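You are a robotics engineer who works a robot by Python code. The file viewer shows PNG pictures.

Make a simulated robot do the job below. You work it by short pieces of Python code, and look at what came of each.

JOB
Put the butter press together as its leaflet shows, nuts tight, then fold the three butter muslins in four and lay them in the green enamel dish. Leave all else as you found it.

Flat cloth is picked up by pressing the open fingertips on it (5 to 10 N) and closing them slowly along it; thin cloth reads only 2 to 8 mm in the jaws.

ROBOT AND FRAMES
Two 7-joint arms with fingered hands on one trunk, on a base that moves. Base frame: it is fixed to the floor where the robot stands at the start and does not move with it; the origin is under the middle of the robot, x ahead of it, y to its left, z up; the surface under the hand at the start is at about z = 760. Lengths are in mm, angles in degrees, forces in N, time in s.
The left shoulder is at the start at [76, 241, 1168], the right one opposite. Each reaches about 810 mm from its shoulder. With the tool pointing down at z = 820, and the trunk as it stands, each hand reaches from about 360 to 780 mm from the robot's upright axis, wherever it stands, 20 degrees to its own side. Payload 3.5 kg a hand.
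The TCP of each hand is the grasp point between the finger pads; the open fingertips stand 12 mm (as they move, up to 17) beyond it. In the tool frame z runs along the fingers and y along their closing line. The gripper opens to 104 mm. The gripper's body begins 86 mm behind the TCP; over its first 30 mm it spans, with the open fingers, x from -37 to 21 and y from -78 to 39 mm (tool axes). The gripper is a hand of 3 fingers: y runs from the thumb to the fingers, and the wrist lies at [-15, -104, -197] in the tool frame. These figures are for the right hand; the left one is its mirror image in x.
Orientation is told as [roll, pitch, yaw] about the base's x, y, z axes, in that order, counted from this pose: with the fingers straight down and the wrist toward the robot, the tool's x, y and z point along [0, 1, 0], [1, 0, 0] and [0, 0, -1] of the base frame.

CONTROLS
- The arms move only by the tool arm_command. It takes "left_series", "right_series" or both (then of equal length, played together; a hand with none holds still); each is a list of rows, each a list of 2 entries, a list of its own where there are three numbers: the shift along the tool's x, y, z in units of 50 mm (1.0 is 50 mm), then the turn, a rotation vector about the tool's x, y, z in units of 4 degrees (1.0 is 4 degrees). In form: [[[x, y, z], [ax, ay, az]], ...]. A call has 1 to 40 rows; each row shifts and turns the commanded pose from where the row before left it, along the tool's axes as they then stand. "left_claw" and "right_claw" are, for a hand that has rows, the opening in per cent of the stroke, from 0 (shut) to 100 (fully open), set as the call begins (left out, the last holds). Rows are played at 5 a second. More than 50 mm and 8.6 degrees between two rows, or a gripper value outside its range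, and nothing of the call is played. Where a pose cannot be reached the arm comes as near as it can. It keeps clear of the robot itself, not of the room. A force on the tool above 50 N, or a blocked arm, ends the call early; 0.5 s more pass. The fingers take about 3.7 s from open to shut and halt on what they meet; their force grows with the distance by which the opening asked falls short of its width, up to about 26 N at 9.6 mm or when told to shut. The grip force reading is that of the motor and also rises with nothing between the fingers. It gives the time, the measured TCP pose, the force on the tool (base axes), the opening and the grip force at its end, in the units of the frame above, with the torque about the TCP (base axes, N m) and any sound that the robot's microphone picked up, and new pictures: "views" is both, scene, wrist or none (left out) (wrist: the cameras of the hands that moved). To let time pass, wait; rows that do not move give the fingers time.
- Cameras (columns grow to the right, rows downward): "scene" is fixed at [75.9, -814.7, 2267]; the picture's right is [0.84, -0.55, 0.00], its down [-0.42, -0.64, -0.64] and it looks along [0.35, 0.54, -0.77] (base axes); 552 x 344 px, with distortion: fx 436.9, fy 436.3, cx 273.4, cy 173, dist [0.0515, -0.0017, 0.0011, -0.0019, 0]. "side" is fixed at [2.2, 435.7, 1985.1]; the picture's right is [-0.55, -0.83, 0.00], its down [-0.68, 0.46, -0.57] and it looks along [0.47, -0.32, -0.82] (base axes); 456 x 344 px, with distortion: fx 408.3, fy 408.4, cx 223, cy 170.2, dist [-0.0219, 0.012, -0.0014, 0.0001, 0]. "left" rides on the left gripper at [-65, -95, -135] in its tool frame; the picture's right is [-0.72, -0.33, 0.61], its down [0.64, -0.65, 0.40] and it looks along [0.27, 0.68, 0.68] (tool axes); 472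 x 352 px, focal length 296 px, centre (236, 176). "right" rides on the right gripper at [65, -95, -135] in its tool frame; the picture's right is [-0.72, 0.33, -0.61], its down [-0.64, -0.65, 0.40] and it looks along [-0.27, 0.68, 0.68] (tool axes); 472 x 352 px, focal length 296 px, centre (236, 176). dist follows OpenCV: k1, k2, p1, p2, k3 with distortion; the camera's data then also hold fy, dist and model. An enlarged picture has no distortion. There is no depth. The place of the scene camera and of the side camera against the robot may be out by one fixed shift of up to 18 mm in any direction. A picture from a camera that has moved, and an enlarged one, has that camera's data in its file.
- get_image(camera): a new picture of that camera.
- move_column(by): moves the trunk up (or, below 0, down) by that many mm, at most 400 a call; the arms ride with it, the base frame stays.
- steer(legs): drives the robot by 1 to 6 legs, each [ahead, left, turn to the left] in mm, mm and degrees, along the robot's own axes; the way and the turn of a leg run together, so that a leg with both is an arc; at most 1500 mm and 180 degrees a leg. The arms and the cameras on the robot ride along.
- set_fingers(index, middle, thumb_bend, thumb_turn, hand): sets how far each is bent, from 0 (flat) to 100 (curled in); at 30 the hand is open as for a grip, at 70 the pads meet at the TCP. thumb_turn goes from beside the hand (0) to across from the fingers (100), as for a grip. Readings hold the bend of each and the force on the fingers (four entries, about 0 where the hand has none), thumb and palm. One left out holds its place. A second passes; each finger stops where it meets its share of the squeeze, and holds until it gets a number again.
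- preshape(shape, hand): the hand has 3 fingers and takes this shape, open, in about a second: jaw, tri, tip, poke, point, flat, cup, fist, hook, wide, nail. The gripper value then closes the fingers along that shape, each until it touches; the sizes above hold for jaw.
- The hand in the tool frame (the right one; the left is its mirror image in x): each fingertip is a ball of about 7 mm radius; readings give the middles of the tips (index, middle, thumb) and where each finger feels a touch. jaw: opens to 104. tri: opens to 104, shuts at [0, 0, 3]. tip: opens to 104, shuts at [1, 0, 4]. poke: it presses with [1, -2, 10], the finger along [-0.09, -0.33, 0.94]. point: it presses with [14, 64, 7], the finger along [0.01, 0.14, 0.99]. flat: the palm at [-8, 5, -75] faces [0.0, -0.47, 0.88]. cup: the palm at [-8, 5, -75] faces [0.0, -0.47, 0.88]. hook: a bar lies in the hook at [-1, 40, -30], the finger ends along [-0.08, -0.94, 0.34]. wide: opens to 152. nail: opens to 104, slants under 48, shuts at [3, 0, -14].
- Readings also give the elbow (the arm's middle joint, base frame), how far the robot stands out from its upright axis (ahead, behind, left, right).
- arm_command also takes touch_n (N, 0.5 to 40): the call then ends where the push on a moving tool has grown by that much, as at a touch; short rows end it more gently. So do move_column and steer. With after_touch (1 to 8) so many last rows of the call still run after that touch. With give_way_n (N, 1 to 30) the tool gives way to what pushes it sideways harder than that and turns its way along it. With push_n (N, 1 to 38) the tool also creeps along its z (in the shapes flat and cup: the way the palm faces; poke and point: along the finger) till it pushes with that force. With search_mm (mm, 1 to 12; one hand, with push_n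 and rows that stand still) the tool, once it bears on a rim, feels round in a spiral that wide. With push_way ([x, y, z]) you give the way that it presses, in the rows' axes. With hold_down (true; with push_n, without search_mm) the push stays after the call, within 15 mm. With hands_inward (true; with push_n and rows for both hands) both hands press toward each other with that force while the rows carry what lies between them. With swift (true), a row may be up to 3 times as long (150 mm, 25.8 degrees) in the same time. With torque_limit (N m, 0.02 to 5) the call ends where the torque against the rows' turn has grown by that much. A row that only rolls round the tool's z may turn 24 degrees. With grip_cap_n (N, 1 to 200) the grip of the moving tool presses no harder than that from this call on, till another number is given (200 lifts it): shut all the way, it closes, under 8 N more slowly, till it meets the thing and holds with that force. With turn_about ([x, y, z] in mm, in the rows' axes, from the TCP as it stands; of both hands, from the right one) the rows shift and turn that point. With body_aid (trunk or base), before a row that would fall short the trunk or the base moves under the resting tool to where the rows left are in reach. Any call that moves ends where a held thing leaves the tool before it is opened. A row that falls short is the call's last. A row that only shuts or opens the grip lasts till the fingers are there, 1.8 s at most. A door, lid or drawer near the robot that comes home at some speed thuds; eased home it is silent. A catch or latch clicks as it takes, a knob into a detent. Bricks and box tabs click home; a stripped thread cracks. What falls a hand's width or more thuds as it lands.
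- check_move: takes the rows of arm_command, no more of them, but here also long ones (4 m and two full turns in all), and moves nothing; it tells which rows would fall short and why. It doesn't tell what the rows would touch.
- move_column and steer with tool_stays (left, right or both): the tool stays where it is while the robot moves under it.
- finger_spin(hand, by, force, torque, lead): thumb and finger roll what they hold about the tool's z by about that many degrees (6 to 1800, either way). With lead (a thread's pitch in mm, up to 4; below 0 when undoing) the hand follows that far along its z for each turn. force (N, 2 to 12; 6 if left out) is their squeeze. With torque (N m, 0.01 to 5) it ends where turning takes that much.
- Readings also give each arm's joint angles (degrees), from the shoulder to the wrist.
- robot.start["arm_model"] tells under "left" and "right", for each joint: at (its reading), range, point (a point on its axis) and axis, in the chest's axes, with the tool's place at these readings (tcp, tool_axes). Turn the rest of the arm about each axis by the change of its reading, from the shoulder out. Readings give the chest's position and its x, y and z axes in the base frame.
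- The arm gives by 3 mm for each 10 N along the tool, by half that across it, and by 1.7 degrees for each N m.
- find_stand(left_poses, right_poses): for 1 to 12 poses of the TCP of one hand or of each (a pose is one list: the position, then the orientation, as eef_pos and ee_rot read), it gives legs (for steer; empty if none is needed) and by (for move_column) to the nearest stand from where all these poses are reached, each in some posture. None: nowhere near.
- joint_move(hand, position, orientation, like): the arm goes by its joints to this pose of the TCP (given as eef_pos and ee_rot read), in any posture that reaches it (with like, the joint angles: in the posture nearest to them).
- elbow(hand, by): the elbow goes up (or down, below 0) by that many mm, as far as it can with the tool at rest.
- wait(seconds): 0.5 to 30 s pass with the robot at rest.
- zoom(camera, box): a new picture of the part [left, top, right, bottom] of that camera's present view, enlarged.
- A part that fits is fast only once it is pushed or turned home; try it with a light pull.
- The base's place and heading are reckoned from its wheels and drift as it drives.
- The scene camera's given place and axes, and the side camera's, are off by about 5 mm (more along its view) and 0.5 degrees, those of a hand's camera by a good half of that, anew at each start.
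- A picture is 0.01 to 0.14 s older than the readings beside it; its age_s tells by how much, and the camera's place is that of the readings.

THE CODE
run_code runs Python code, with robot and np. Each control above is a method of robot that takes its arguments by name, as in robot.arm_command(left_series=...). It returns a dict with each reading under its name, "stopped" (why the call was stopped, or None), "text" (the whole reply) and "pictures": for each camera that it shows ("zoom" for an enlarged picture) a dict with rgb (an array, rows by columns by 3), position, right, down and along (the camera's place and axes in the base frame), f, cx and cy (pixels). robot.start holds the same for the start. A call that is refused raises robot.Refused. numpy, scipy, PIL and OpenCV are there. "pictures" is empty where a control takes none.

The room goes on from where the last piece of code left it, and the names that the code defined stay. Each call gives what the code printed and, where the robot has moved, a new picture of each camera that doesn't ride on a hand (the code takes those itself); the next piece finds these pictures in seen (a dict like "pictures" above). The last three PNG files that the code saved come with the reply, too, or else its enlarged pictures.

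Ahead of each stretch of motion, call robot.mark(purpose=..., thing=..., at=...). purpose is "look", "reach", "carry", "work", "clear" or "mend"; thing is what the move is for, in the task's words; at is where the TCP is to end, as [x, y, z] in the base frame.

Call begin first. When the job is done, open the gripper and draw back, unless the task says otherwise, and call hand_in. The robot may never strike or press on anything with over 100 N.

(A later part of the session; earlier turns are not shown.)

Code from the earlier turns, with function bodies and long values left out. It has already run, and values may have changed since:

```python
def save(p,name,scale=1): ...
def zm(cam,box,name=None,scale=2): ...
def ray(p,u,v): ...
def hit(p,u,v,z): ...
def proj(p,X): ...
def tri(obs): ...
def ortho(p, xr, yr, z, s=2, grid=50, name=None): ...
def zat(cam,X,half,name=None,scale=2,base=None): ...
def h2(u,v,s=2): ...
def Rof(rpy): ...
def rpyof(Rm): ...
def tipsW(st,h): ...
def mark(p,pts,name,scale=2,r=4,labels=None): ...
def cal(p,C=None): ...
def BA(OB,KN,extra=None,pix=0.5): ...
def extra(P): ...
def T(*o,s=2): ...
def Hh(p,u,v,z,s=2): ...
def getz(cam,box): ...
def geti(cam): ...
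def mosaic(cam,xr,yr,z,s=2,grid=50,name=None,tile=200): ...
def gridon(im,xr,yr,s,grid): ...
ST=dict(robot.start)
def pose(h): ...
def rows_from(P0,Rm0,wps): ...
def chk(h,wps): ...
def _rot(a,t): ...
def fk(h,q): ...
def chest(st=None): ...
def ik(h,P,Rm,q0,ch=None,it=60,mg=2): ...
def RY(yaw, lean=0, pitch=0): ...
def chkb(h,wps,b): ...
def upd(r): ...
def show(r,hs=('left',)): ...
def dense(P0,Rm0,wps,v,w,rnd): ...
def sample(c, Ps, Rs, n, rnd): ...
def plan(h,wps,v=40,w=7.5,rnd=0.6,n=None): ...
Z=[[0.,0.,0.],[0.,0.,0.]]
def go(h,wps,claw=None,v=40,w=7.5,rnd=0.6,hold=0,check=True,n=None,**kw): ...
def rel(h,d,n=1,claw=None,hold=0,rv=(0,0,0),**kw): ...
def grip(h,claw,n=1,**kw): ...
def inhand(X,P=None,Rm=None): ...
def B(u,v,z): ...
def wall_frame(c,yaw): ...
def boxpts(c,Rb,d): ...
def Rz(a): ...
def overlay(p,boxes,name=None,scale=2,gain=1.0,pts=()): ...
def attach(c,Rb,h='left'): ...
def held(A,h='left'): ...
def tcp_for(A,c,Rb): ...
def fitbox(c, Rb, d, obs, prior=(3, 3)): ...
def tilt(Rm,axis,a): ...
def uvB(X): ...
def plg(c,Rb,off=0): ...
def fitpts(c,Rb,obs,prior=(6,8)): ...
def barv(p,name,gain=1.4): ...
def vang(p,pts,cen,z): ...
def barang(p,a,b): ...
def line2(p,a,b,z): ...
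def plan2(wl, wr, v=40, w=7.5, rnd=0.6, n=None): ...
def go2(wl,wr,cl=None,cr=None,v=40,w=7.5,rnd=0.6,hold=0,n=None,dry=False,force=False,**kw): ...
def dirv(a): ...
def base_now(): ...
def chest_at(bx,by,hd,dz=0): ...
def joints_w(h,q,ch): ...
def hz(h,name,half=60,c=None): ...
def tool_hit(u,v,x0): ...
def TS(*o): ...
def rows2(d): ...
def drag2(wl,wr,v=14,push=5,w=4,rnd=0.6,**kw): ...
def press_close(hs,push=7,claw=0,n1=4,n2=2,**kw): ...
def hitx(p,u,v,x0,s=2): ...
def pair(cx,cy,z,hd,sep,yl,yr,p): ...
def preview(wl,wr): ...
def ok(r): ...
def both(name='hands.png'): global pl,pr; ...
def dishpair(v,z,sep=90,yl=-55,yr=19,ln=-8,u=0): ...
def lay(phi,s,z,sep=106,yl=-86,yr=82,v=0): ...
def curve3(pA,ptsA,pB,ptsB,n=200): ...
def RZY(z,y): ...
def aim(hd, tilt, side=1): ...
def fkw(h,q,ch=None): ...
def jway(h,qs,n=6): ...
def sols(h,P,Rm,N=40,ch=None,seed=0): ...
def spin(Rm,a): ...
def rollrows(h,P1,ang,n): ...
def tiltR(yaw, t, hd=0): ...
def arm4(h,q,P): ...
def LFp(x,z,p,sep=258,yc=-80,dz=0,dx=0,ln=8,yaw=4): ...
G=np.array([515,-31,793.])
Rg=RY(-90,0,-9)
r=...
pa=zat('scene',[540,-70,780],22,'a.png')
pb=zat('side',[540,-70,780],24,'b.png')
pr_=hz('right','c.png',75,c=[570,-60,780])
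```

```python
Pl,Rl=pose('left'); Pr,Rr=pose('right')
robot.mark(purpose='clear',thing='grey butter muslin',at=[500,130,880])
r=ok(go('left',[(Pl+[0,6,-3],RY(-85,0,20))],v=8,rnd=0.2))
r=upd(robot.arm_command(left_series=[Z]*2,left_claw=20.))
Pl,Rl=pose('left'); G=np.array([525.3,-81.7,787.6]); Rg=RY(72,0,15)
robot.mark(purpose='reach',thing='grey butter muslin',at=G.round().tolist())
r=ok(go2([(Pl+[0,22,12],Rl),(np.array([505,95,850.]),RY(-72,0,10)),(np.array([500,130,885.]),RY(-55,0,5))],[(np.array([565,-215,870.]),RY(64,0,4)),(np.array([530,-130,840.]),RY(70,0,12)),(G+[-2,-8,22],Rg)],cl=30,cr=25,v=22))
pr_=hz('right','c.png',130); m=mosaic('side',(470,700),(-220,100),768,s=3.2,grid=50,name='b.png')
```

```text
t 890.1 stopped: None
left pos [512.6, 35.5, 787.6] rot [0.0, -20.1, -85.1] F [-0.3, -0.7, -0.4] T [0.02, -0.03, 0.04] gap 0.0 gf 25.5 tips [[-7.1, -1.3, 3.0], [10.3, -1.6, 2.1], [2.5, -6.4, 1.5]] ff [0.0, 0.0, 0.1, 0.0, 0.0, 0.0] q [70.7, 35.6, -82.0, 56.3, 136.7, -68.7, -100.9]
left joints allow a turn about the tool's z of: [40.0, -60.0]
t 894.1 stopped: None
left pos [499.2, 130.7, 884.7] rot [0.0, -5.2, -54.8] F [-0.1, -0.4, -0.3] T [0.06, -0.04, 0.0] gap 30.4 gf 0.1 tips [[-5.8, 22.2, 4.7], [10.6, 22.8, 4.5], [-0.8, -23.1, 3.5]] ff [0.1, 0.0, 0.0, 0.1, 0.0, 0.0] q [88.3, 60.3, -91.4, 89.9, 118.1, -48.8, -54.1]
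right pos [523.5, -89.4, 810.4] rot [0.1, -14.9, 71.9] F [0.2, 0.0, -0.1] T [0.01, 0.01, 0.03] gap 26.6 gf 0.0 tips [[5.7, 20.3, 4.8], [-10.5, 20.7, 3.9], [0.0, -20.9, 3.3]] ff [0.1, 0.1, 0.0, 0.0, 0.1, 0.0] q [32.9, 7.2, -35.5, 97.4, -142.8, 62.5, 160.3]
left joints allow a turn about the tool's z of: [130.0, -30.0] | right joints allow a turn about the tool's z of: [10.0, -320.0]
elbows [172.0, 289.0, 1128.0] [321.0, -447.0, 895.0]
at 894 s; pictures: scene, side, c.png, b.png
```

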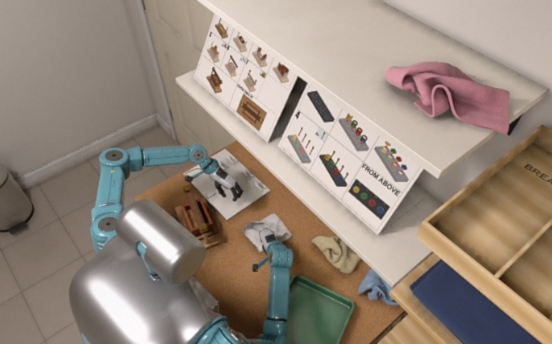

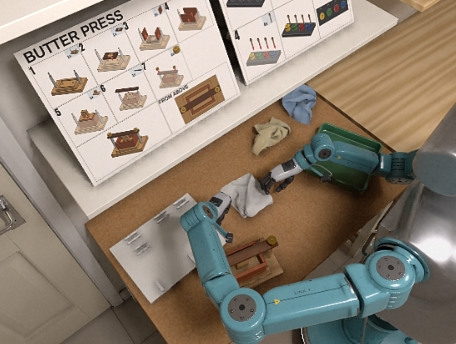

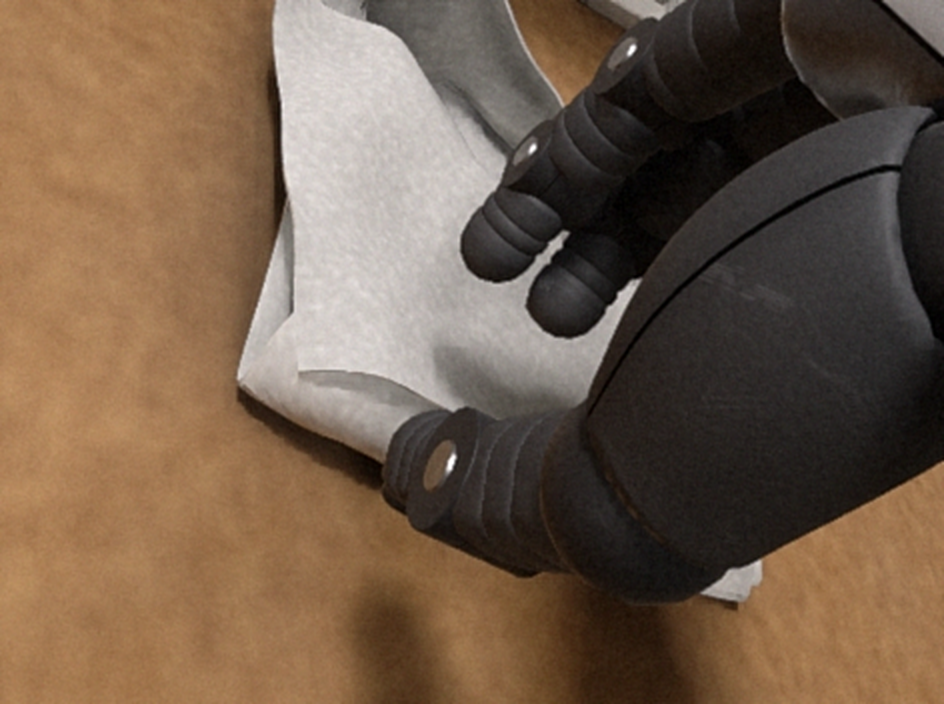

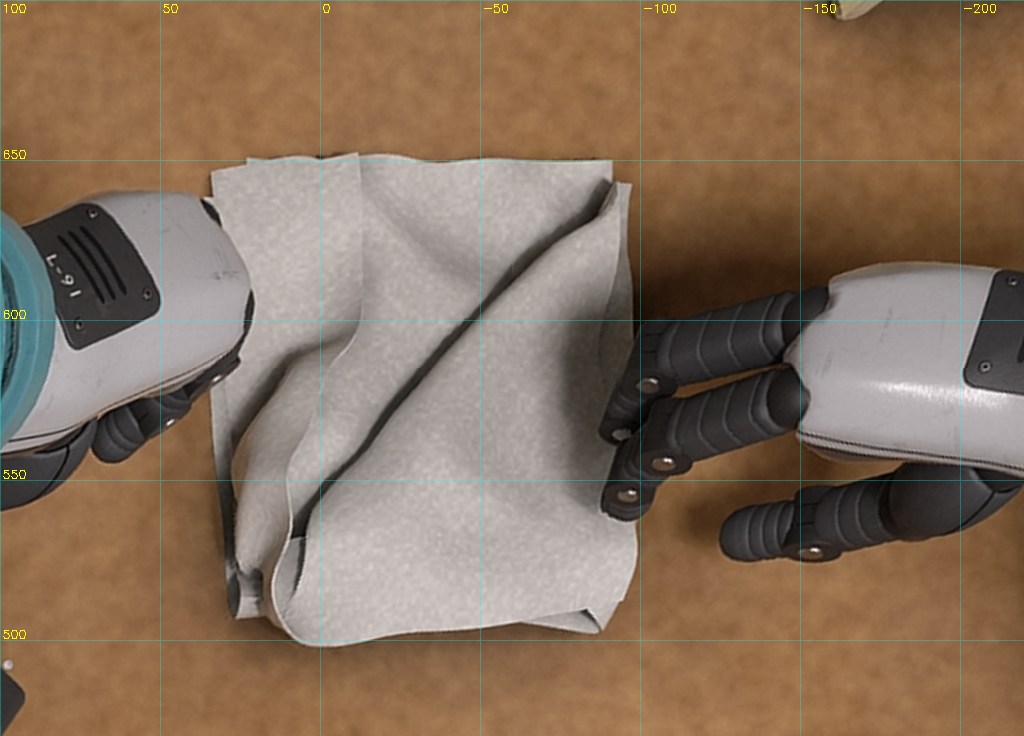

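```python
pl_=hz('left','a.png',90,c=[580,0,780])
pb=zat('side',[590,0,780],24,'b.png'); pb['cam']='side'
pa=zat('scene',[590,0,780],24,'c.png'); pa['cam']='scene'
```

```text
at 894 s; pictures: a.png, b.png, c.png
```

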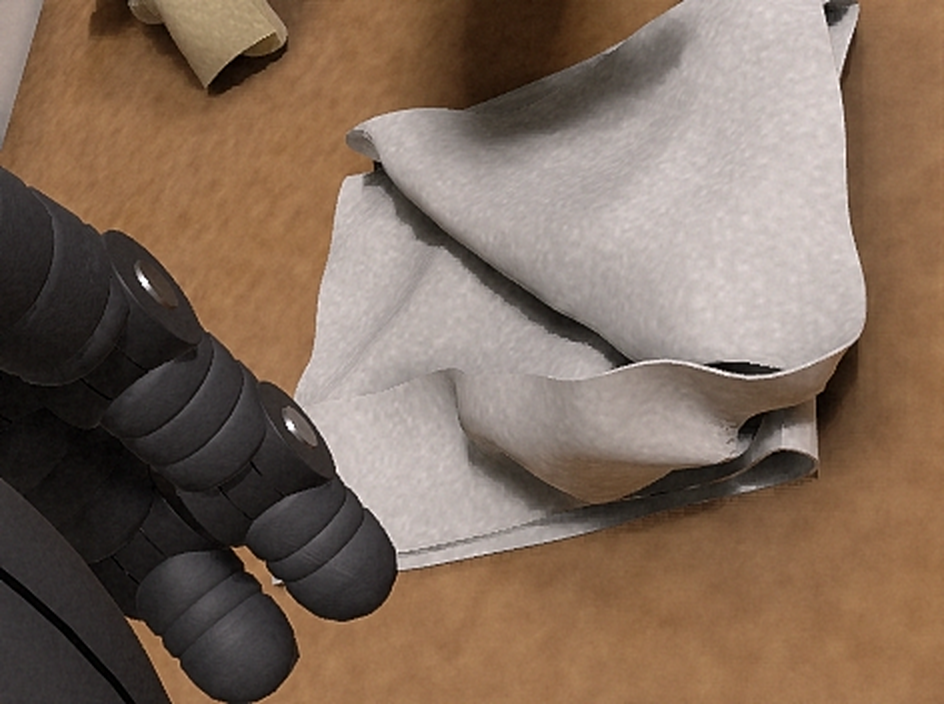

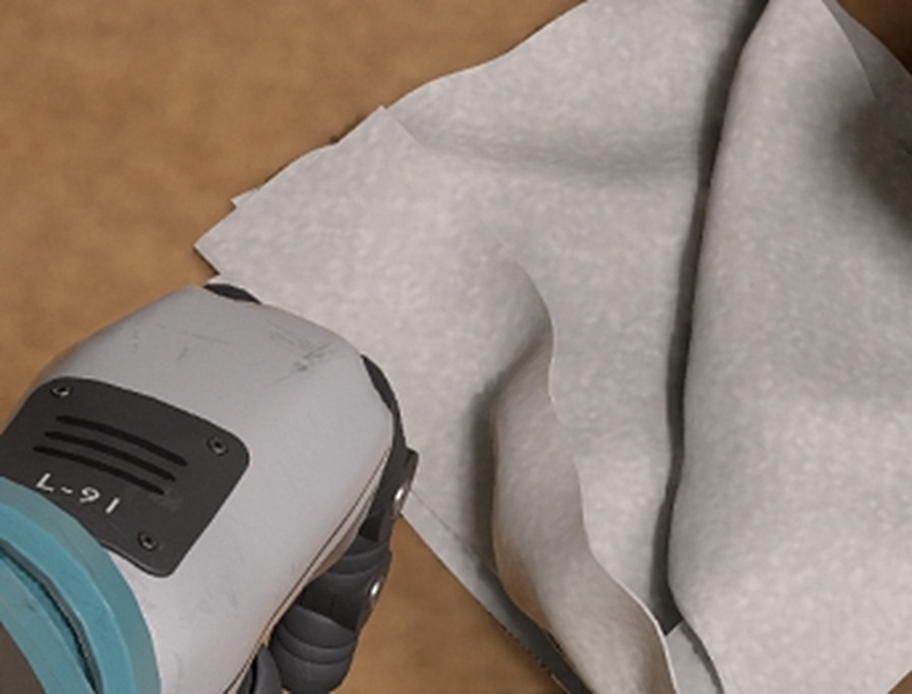

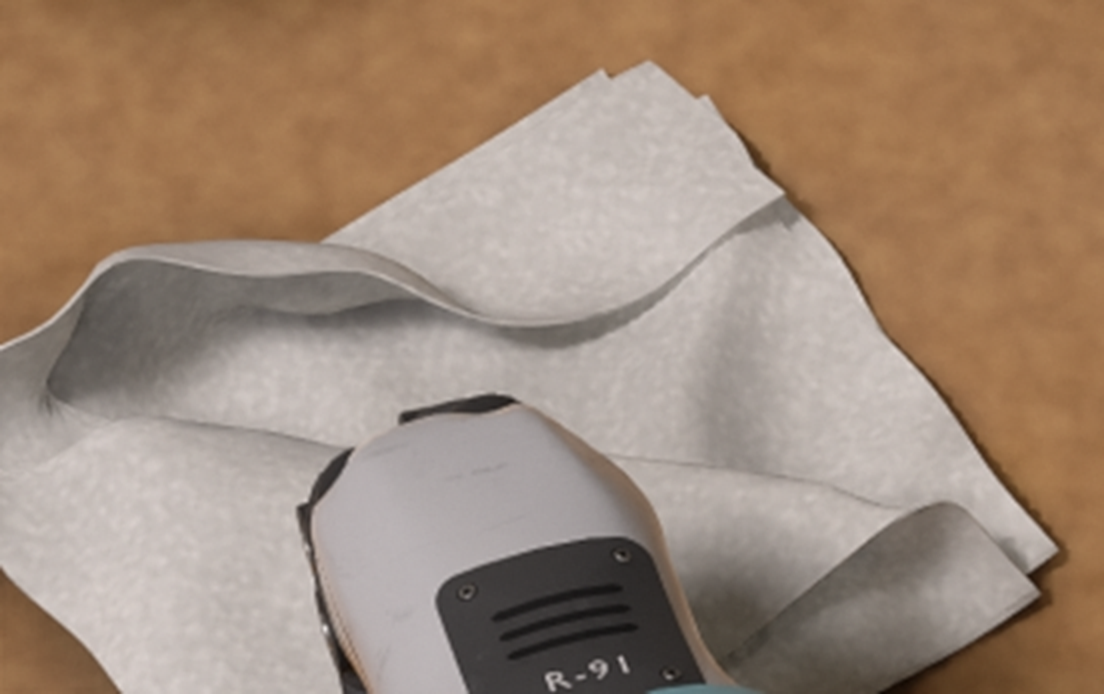

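```python
curve3(pa,[(783,195),(700,257),(620,310),(560,324),(500,320),(430,298),(360,272),(260,275),(140,258)],pb,[(383,107),(420,148),(470,200),(520,265),(548,310),(552,395),(575,460),(590,545),(650,615),(668,690)])
print(); curve3(pa,[(620,310),(560,324),(500,320),(430,298),(360,272),(260,275),(140,258)],pl_,[(305,405),(380,390),(450,368),(500,376),(580,379),(660,360),(720,370),(780,374),(850,345)])
```

```text
(783, 195) -> [383. 107.] [648.9  -4.  772.3] 0.0
(700, 257) -> [450. 179.] [630.   -5.9 770.8] 0.1
(620, 310) -> [506. 246.] [612.8  -6.6 769.5] 0.1
(560, 324) -> [532. 285.] [601.6  -4.9 772.5] 0.1
(500, 320) -> [549. 321.] [591.5  -1.1 777.3] 0.1
(430, 298) -> [550. 358.] [581.6   5.6 784.1] 0.0
(360, 272) -> [552. 392.] [571.8  12.4 792.1] 0.0
(260, 275) -> [575. 462.] [555.6  18.8 796.6] 0.0
(140, 258) -> [589. 539.] [537.9  28.5 804.6] 0.1

(620, 310) -> [393. 386.] [613.6  -5.6 767.6] 0.1
(560, 324) -> [422. 377.] [602.1  -3.9 770.6] 0.1
(500, 320) -> [441. 371.] [592.   -0.3 775.8] 0.1
(430, 298) -> [452. 368.] [581.8   5.9 783.7] 0.1
(360, 272) -> [463. 370.] [572.1  12.9 791.2] 0.1
(260, 275) -> [513. 376.] [556.2  19.9 794.5] 0.0
(140, 258) -> [561. 378.] [538.1  29.3 803.1] 0.1
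at 894 s; pictures: none, as the robot has not moved
```

```python
Rg=RY(78,0,15)
W=[(np.array([560,-25,812.]),RY(75,0,15)),(np.array([578,7,797.]),Rg),(np.array([579,8,784.5]),Rg),(np.array([582,25,784.5]),Rg),(np.array([626,21,784.]),Rg)]
preview(None,W)
print(robot.check_move(right_series=plan('right',W,12,7.5,0.35))['text'])
for m,q,el in sols('right',W[-1][0],Rg)[:6]: print(round(m),q.round(),el.round())
```

```text
right [560. -25. 812.] [  44.   -2.  -37.   76. -139.   57.  153.] 0.0 0.0 [[358.0, -387.0, 929.0], [535.0, -176.0, 976.0]]
right [578.   7. 797.] [  51.   -8.  -38.   58. -132.   52.  143.] 0.1 0.0 [[373.0, -353.0, 956.0], [561.0, -145.0, 961.0]]
right [579.   8. 784.] [  51.   -8.  -38.   55. -131.   50.  141.] 0.0 0.0 [[372.0, -349.0, 957.0], [562.0, -144.0, 948.0]]
right [582.  25. 784.] [  54.  -12.  -37.   48. -130.   47.  139.] 0.0 0.0 [[375.0, -331.0, 971.0], [565.0, -127.0, 948.0]]
right [626.  21. 784.] [  69.  -18.  -29.   15. -115.   41.  115.] 0.1 0.0 [[401.0, -293.0, 1042.0], [609.0, -131.0, 948.0]]
every row is in reach
right fingertips at the last pose, as now bent (base frame): [[625.0, 42.0, 785.0], [642.0, 38.0, 785.0], [622.0, 2.0, 775.0]]
8 [ 75. -15. -80.  15. 118. -34. -66.] [ 406. -296. 1048.]
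8 [  80.  -15. -117.   15.  -19.   31.  108.] [ 409. -296. 1054.]
8 [  79.  -15. -112.   15.  155.  -31.  -71.] [ 408. -295. 1052.]
8 [  79.  -15. -113.   15.  156.  -31.  -72.] [ 408. -295. 1053.]
7 [ 71. -16. -52.  15.  87. -38. -64.] [ 404. -295. 1044.]
5 [ 70. -18. -38.  15.  73. -40. -65.] [ 402. -294. 1043.]
at 894 s; pictures: scene, side
```

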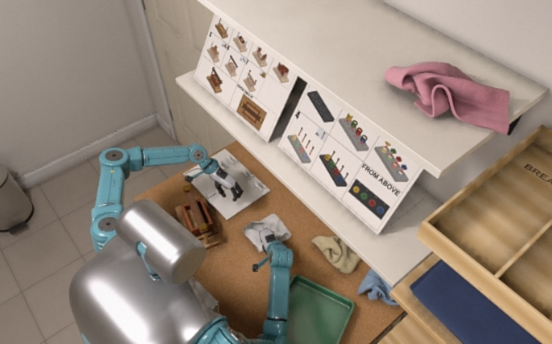

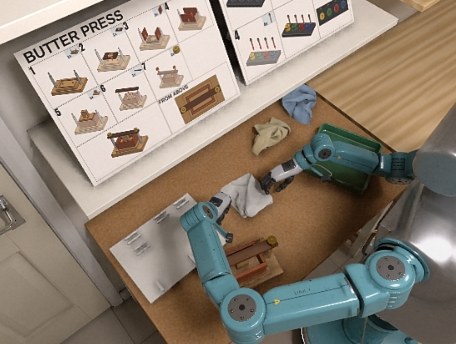

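```python
Rg=RY(68,0,27)
W=[(np.array([560,-30,815.]),RY(70,0,22)),(np.array([581,3,800.]),Rg),(np.array([582,4,788.]),Rg),(np.array([585,21,788.]),Rg),(np.array([627,18,787.5]),Rg)]
robot.mark(purpose='mend',thing='grey butter muslin',at=[627,18,788])
r=ok(go('right',W,v=[18,14,10,8,9],rnd=0.35)); print(r['right_elbow'])
pr_=hz('right','c.png',110); pl_=hz('left','a.png',90,c=[600,0,780])
```

```text
t 898.0 stopped: None
right pos [627.2, 17.4, 787.0] rot [0.2, -27.0, 67.7] F [-0.4, -0.1, -0.2] T [0.02, -0.05, -0.04] gap 26.6 gf 0.1 tips [[5.7, 20.3, 4.8], [-10.5, 20.7, 3.9], [0.0, -20.9, 3.3]] ff [0.0, 0.0, 0.0, 0.1, 0.0, 0.0] q [59.1, -1.5, -60.4, 47.5, -106.1, 21.1, 144.0]
right joints allow a turn about the tool's z of: [0.0, 0.0]
[403.0, -371.0, 978.0]
at 898 s; pictures: scene, side, c.png, a.png
```

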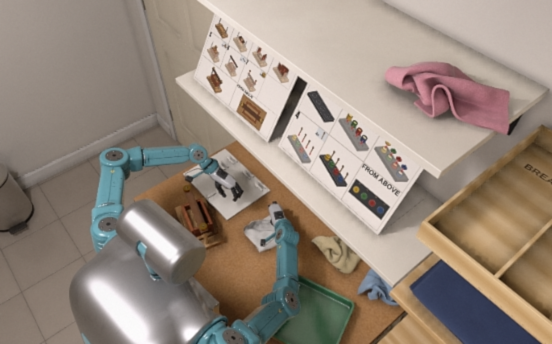

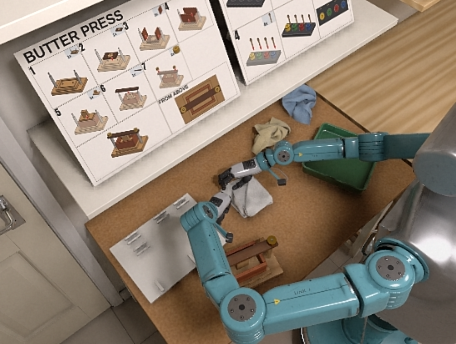

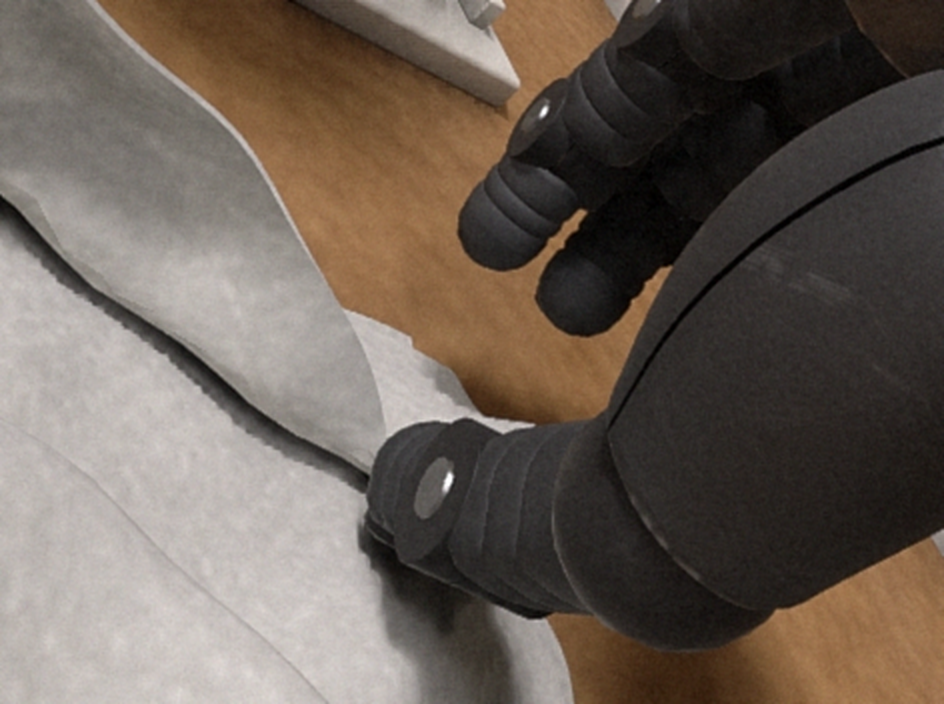

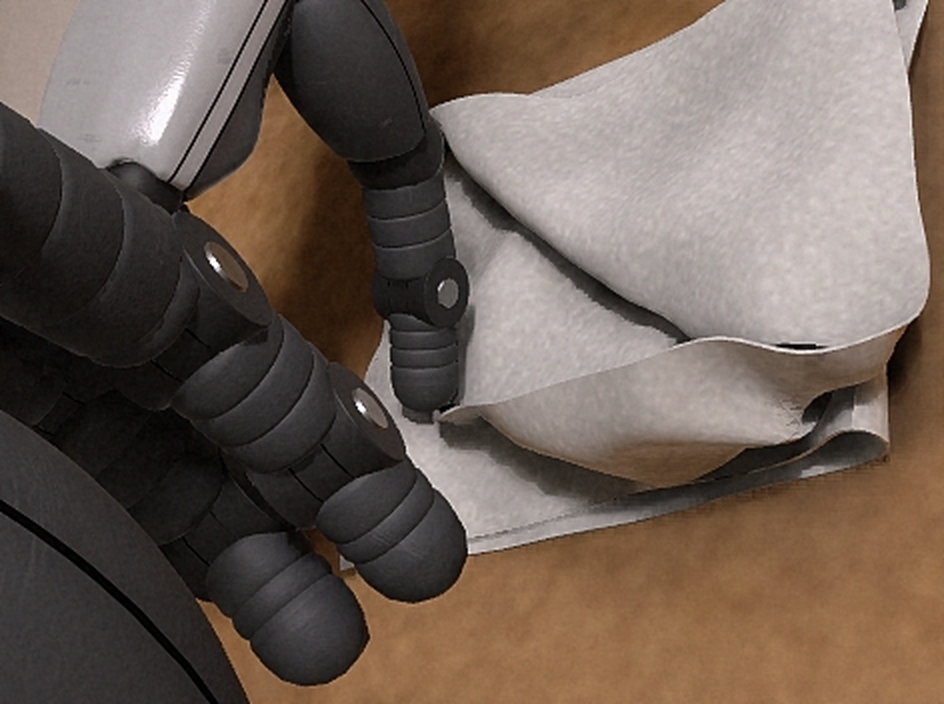

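```python
r=ok(go('right',[(np.array([609,17,789.]),Rg),(np.array([606,20,788.]),Rg)],v=9,rnd=0.3))
pl_=hz('left','a.png',90,c=[600,0,780])
r=upd(robot.arm_command(right_series=[Z]*3,right_claw=0.)); show(r,('right',))
r=ok(go('right',[(np.array([604,26,815.]),RY(66,0,27)),(np.array([602,50,805.]),RY(62,0,27))],v=9))
pl_=hz('left','b.png',110,c=[600,20,780]); pr_=hz('right','c.png',150)
```

```text
t 899.2 stopped: None
right pos [606.0, 20.3, 788.3] rot [0.2, -27.0, 67.7] F [0.0, -0.7, 0.8] T [-0.04, 0.01, 0.02] gap 26.6 gf 0.1 tips [[5.7, 20.3, 4.8], [-10.5, 20.7, 3.9], [0.0, -20.9, 3.3]] ff [0.0, 0.0, 0.1, 0.0, 0.0, 0.1] q [56.3, 0.4, -60.9, 55.4, -119.7, 21.8, 157.8]
right joints allow a turn about the tool's z of: [0.0, 0.0]
t 901.5 stopped: None
right pos [606.2, 20.0, 788.1] rot [0.2, -27.0, 67.7] F [0.3, -0.9, 0.8] T [-0.01, 0.03, 0.06] gap 0.0 gf 26.1 tips [[6.6, 2.6, 4.4], [-9.7, -0.7, 3.9], [-1.1, -1.9, 1.9]] ff [0.0, 0.0, 0.0, 0.0, 0.0, 0.0] q [56.3, 0.4, -60.9, 55.4, -119.7, 21.8, 157.7]
left_mean force: [-0.22, 0.34, -0.18] | right_mean force: [0.13, -0.91, 0.63] | right joints allow a turn about the tool's z of: [0.0, 0.0]
t 903.9 stopped: None
right pos [601.9, 50.1, 804.9] rot [0.1, -26.9, 62.3] F [-0.1, -0.7, -0.1] T [0.06, -0.02, 0.01] gap 0.0 gf 3.1 tips [[7.4, 5.1, 4.8], [-11.3, 1.6, 3.1], [-1.2, -3.8, 2.7]] ff [0.0, 0.0, 0.0, 0.0, 0.0, 0.0] q [53.3, -6.8, -52.7, 55.2, -143.9, 25.9, 173.3]
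right joints allow a turn about the tool's z of: [10.0, 0.0]
at 904 s; pictures: scene, side, a.png, b.png, c.png
```

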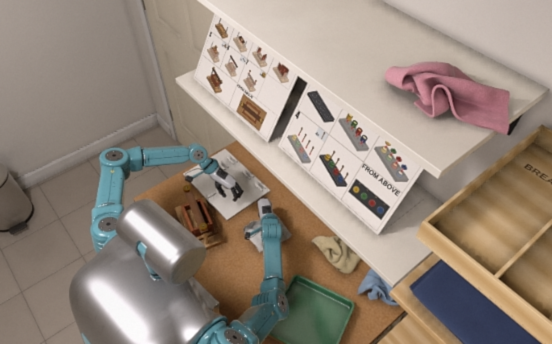

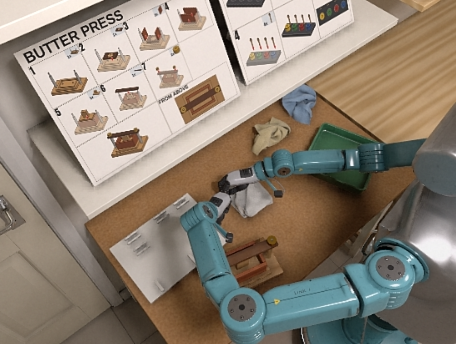

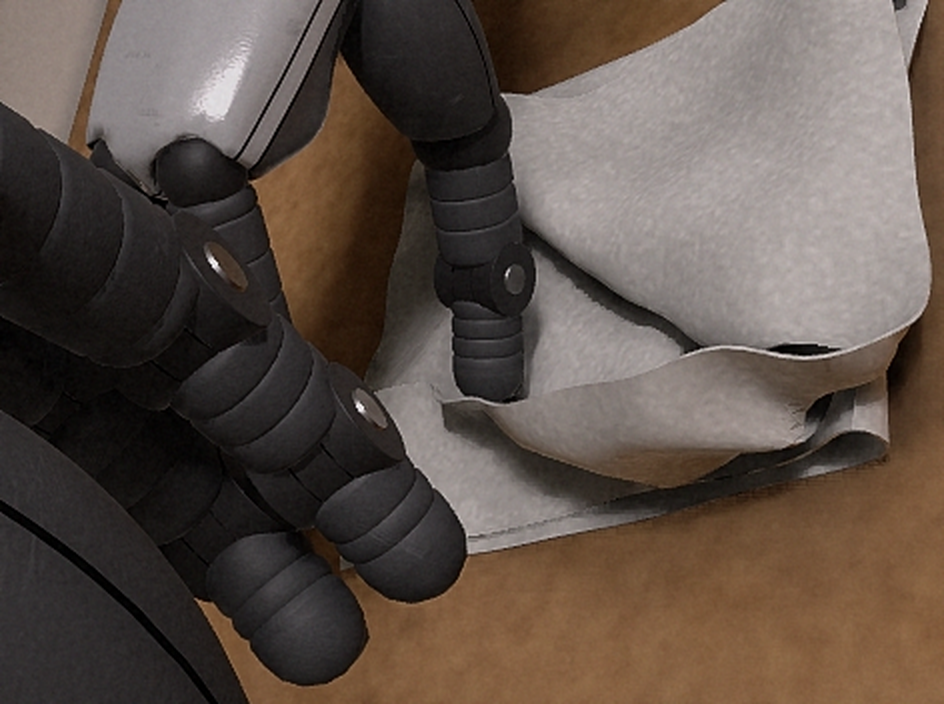

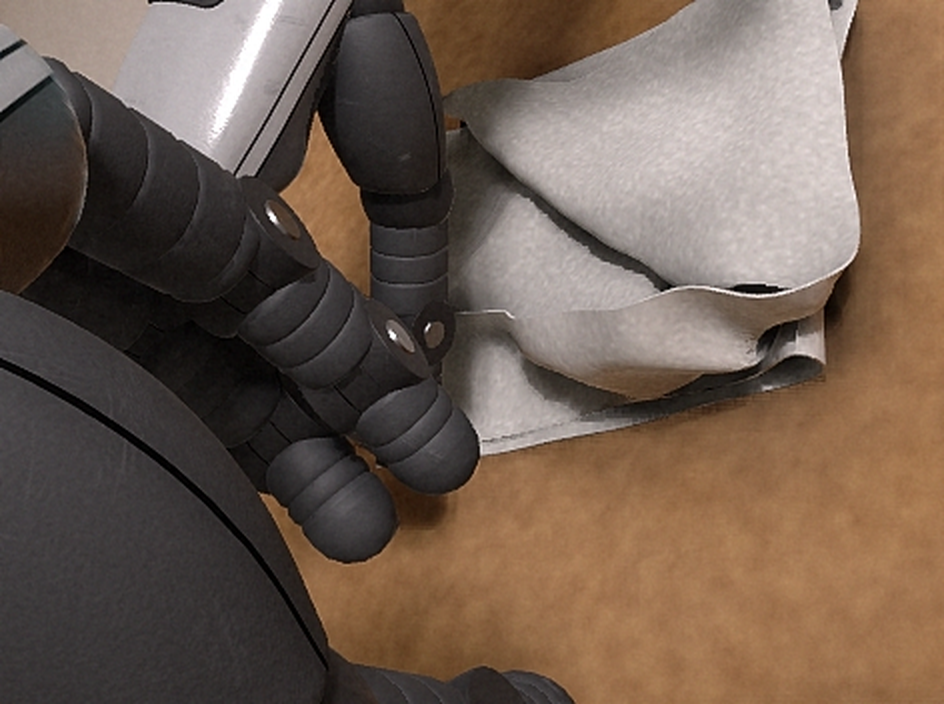

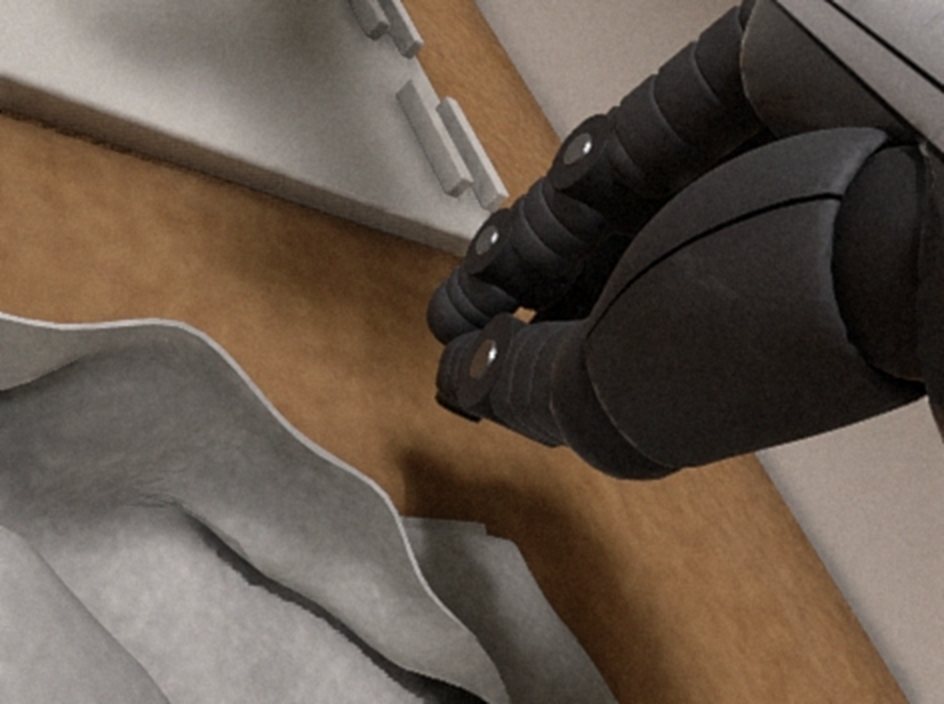

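```python
pb=zat('side',[590,0,780],24,'b.png'); pb['cam']='side'
curve3(pr_,[(180,323),(240,368),(300,435),(380,490),(420,575),(470,632),(500,690)],pl_,[(455,313),(505,312),(520,320),(560,313),(620,305),(670,290),(720,288),(770,297)])
```

```text
(180, 323) -> [618. 305.] [535.5  32.9 804.9] 0.0
(240, 368) -> [586. 310.] [546.   30.5 802.6] 0.1
(300, 435) -> [556. 314.] [559.   26.  797.5] 0.0
(380, 490) -> [512. 316.] [575.3  21.6 794.7] 0.1
(420, 575) -> [495. 312.] [588.1  13.5 787. ] 0.0
(470, 632) -> [470. 313.] [602.3   7.8 781.9] 0.0
(500, 690) -> [457. 313.] [613.8   1.8 775.3] 0.0
at 904 s; pictures: b.png
```

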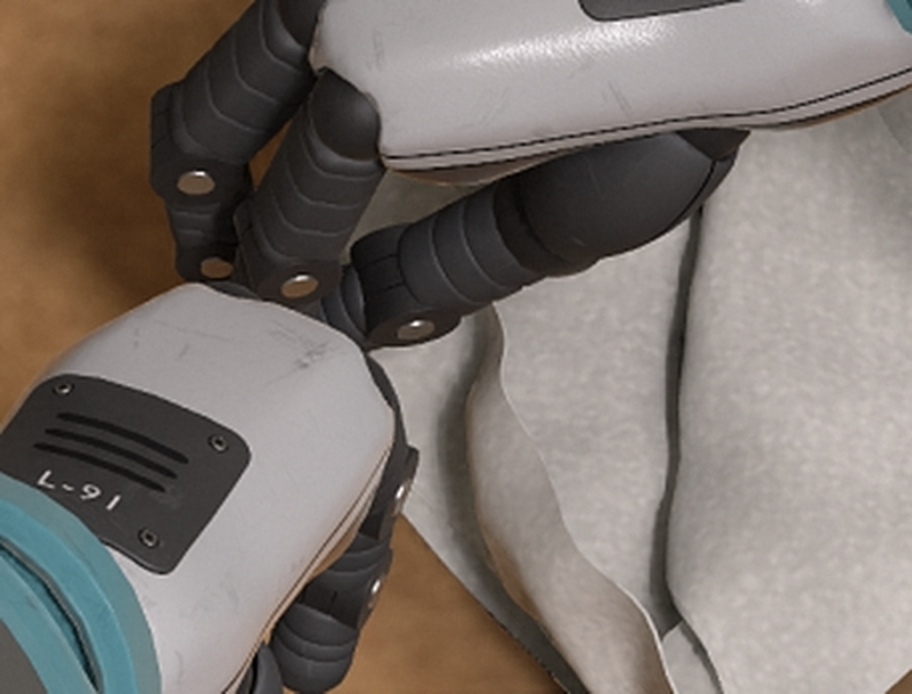

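```python
both()
mosaic('scene',(400,920),(-620,160),770,s=1.4,name='m1.png')
mosaic('side',(400,920),(-620,160),770,s=1.4,name='m2.png')
```

```text
at 904 s; pictures: hands.png, m1.png, m2.png
```

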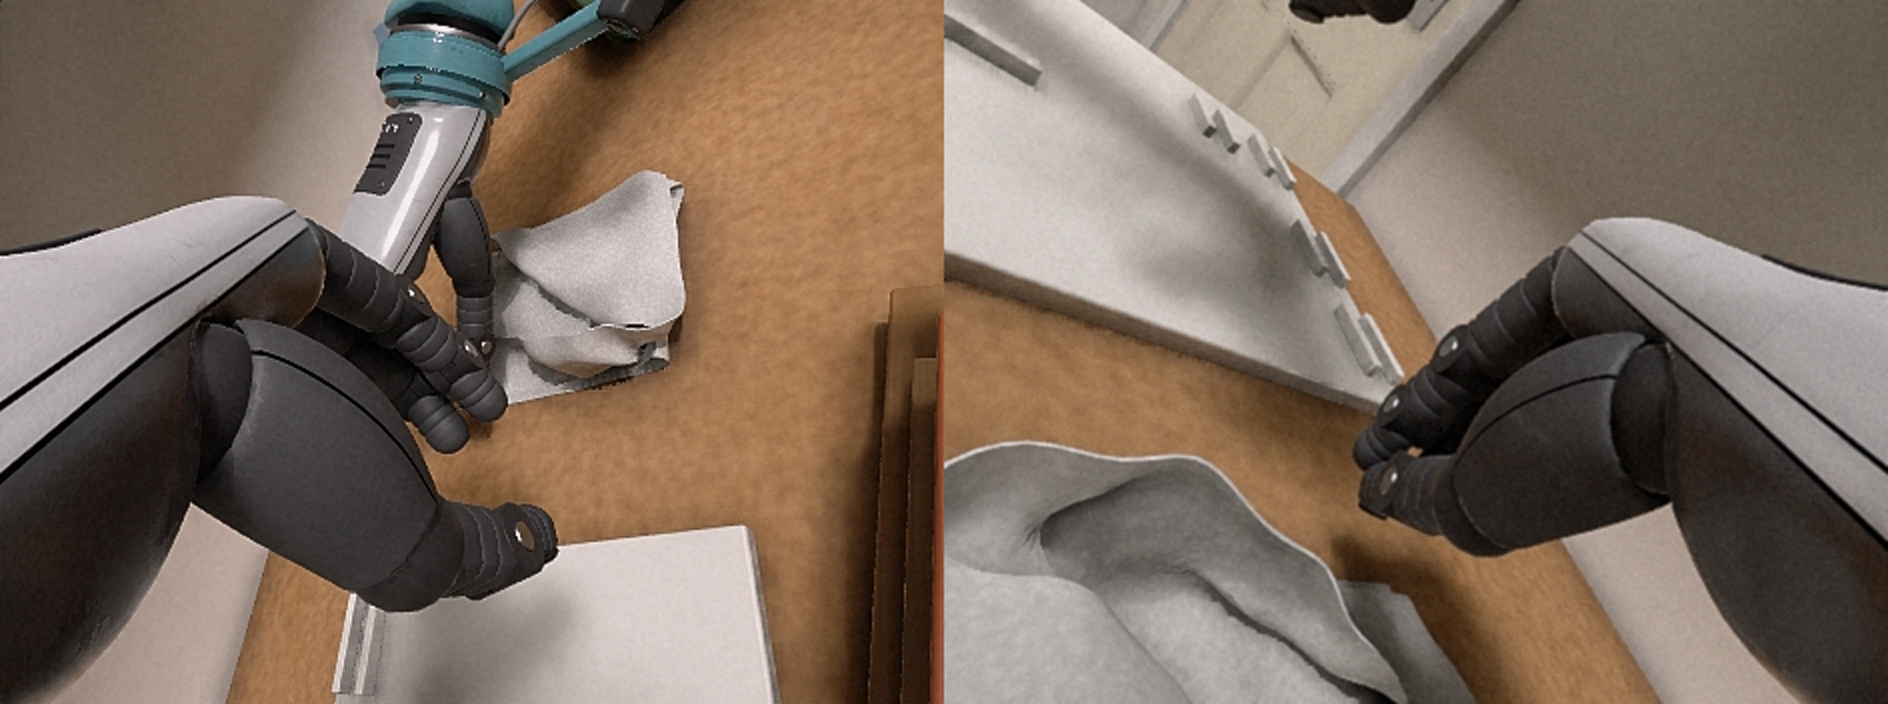

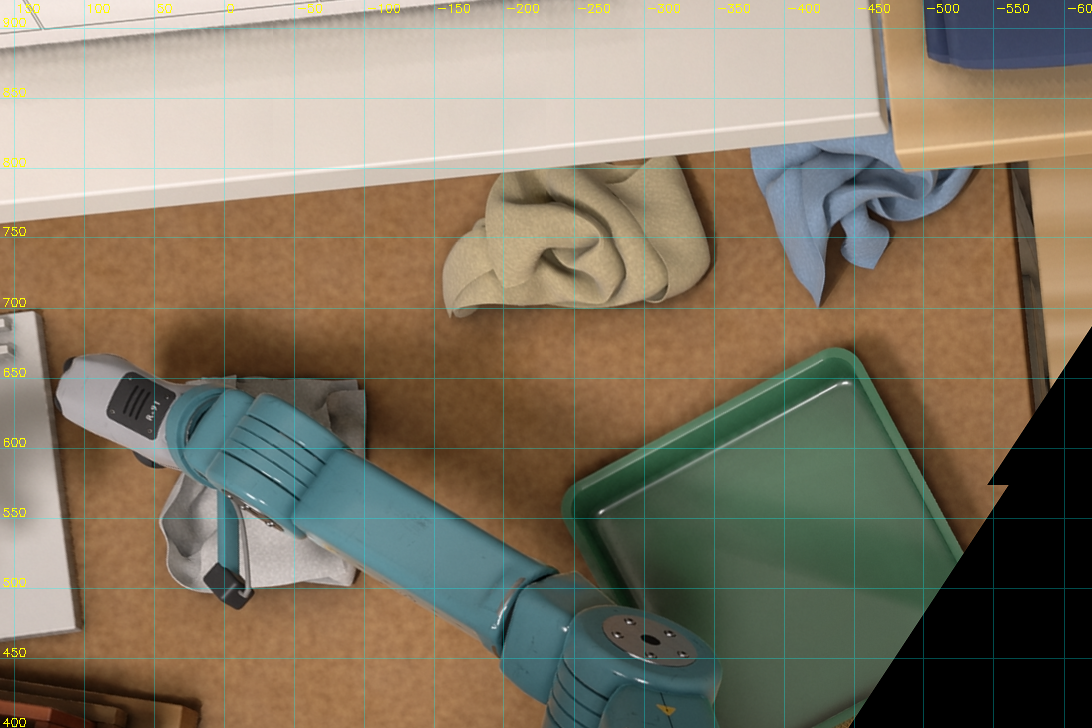

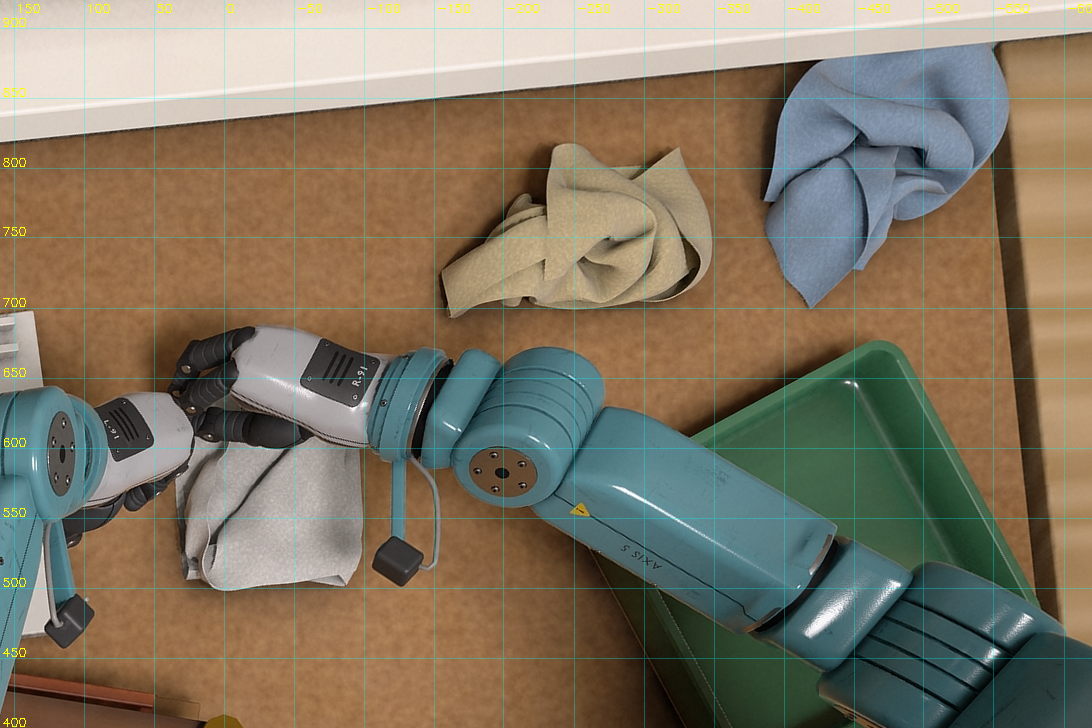

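```python
print(ST['left_joint angles'],ST['right_joint angles'])
wl=[(np.array([530,90,860.]),RY(-75,0,-4)),(np.array([580,24,822.]),RY(-98,0,-10))]
wr=[(np.array([585,10,838.]),RY(65,0,24)),(np.array([520,-135,835.]),RY(74,0,15))]
preview(wl+[(np.array([582,20,785.]),RY(-98,0,-10)),(np.array([582,25,830.]),RY(-92,0,0)),(np.array([582,35,785.]),RY(-90,0,25))],wr+[(np.array([525.3,-81.7,787.6]),RY(72,0,15))])
S=go2(wl,wr,dry=True)
```

```text
[88.3, 60.2, -91.4, 89.9, 118.0, -48.8, -54.0] [53.3, -6.8, -52.7, 55.2, -143.9, 25.9, 173.3]
left [530.  90. 860.] [ 90.  42. -93.  74. 116. -63. -67.] 0.2 0.0 [[253.0, 241.0, 1119.0], [521.0, 181.0, 1064.0]]
left [580.  24. 822.] [ 88.  16. -94.  43. 115. -75. -90.] 0.1 0.0 [[335.0, 129.0, 1099.0], [604.0, 90.0, 1034.0]]
left [582.  20. 785.] [ 84.  11. -94.  34. 115. -74. -96.] 0.0 0.0 [[339.0, 104.0, 1078.0], [607.0, 86.0, 997.0]]
left [582.  25. 830.] [ 85.  18. -89.  39. 122. -77. -93.] 0.1 0.0 [[328.0, 139.0, 1090.0], [601.0, 129.0, 1027.0]]
left [582.  35. 785.] [  76.    9.  -77.    4.  137.  -93. -119.] 33.2 1.7 [[332.0, 91.0, 1047.0], [564.0, 200.0, 935.0]]
right [585.  10. 838.] [  47.   -2.  -44.   75. -146.   43.  170.] 0.0 0.0 [[368.0, -384.0, 937.0], [525.0, -156.0, 976.0]]
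right [ 520. -135.  835.] [  38.   22.  -42.  106. -132.   60.  168.] 0.0 0.0 [[353.0, -515.0, 920.0], [493.0, -285.0, 998.0]]
right [525. -82. 788.] [  38.   13.  -46.   93. -140.   53.  167.] 0.1 0.0 [[347.0, -466.0, 909.0], [493.0, -231.0, 951.0]]
ok 10 rows
at 904 s; pictures: scene, side
```

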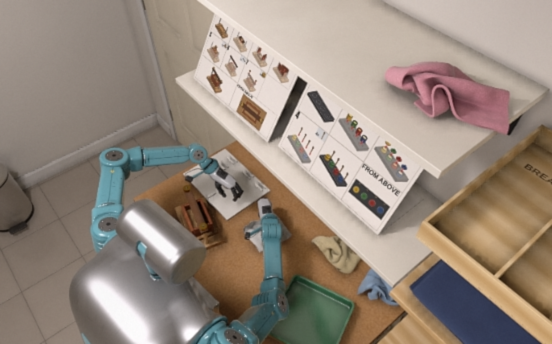

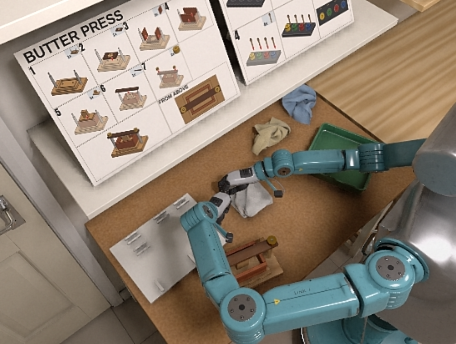

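```python
wl=[(np.array([530,90,860.]),RY(-75,-5,-4)),(np.array([578,24,822.]),RY(-98,-10,-10))]
preview(wl+[(np.array([580,20,785.]),RY(-98,-10,-10)),(np.array([582,25,830.]),RY(-92,-12,0)),(np.array([582,35,785.]),RY(-90,-18,20))],None)
robot.mark(purpose='mend',thing='grey butter muslin',at=[580,20,785])
ok(go2(wl,wr,cl=26,cr=25,v=30,hold=1))
both()
zl=hz('left','zl.png',90,c=(580,15,785))
zr=hz('right','zr.png',110,c=(570,-10,780))
```

```text
left [530.  90. 860.] [ 90.  45. -93.  80. 113. -57. -65.] 0.1 0.0 [[240.0, 251.0, 1121.0], [504.0, 176.0, 1065.0]]
left [578.  24. 822.] [ 87.  26. -94.  63. 111. -62. -86.] 0.0 0.0 [[307.0, 178.0, 1099.0], [566.0, 95.0, 1034.0]]
left [580.  20. 785.] [ 83.  23. -94.  58. 110. -60. -90.] 0.0 0.0 [[310.0, 164.0, 1079.0], [568.0, 91.0, 997.0]]
left [582.  25. 830.] [ 83.  30. -88.  62. 117. -61. -90.] 0.1 0.0 [[293.0, 192.0, 1087.0], [559.0, 130.0, 1026.0]]
left [582.  35. 785.] [  71.   23.  -75.   35.  134.  -73. -124.] 0.0 0.0 [[292.0, 160.0, 1032.0], [550.0, 200.0, 932.0]]
t 906.6 stopped: None
left pos [578.0, 23.8, 821.6] rot [9.8, 10.0, -96.1] F [-0.2, 0.2, 1.2] T [0.05, -0.04, 0.02] gap 28.3 gf 0.2 tips [[-6.4, 20.5, 4.0], [11.5, 20.7, 3.7], [-0.4, -21.4, 2.7]] ff [0.1, 0.0, 0.1, 0.0, 0.0, 0.1] q [87.2, 26.1, -93.9, 62.7, 110.7, -62.5, -85.7]
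right pos [519.3, -135.1, 834.2] rot [-0.3, -15.2, 74.0] F [0.4, 0.2, 0.4] T [-0.06, 0.05, 0.04] gap 25.7 gf 0.0 tips [[7.0, 20.4, 4.7], [-11.1, 19.8, 3.3], [-0.3, -21.2, 2.7]] ff [0.0, 0.1, 0.1, 0.0, 0.0, 0.0] q [33.2, 16.7, -35.0, 106.5, -135.0, 65.0, 161.8]
left joints allow a turn about the tool's z of: [50.0, -40.0] | right joints allow a turn about the tool's z of: [20.0, -360.0]
elbows [308.0, 177.0, 1100.0] [332.0, -495.0, 903.0]
at 907 s; pictures: scene, side, hands.png, zl.png, zr.png
```

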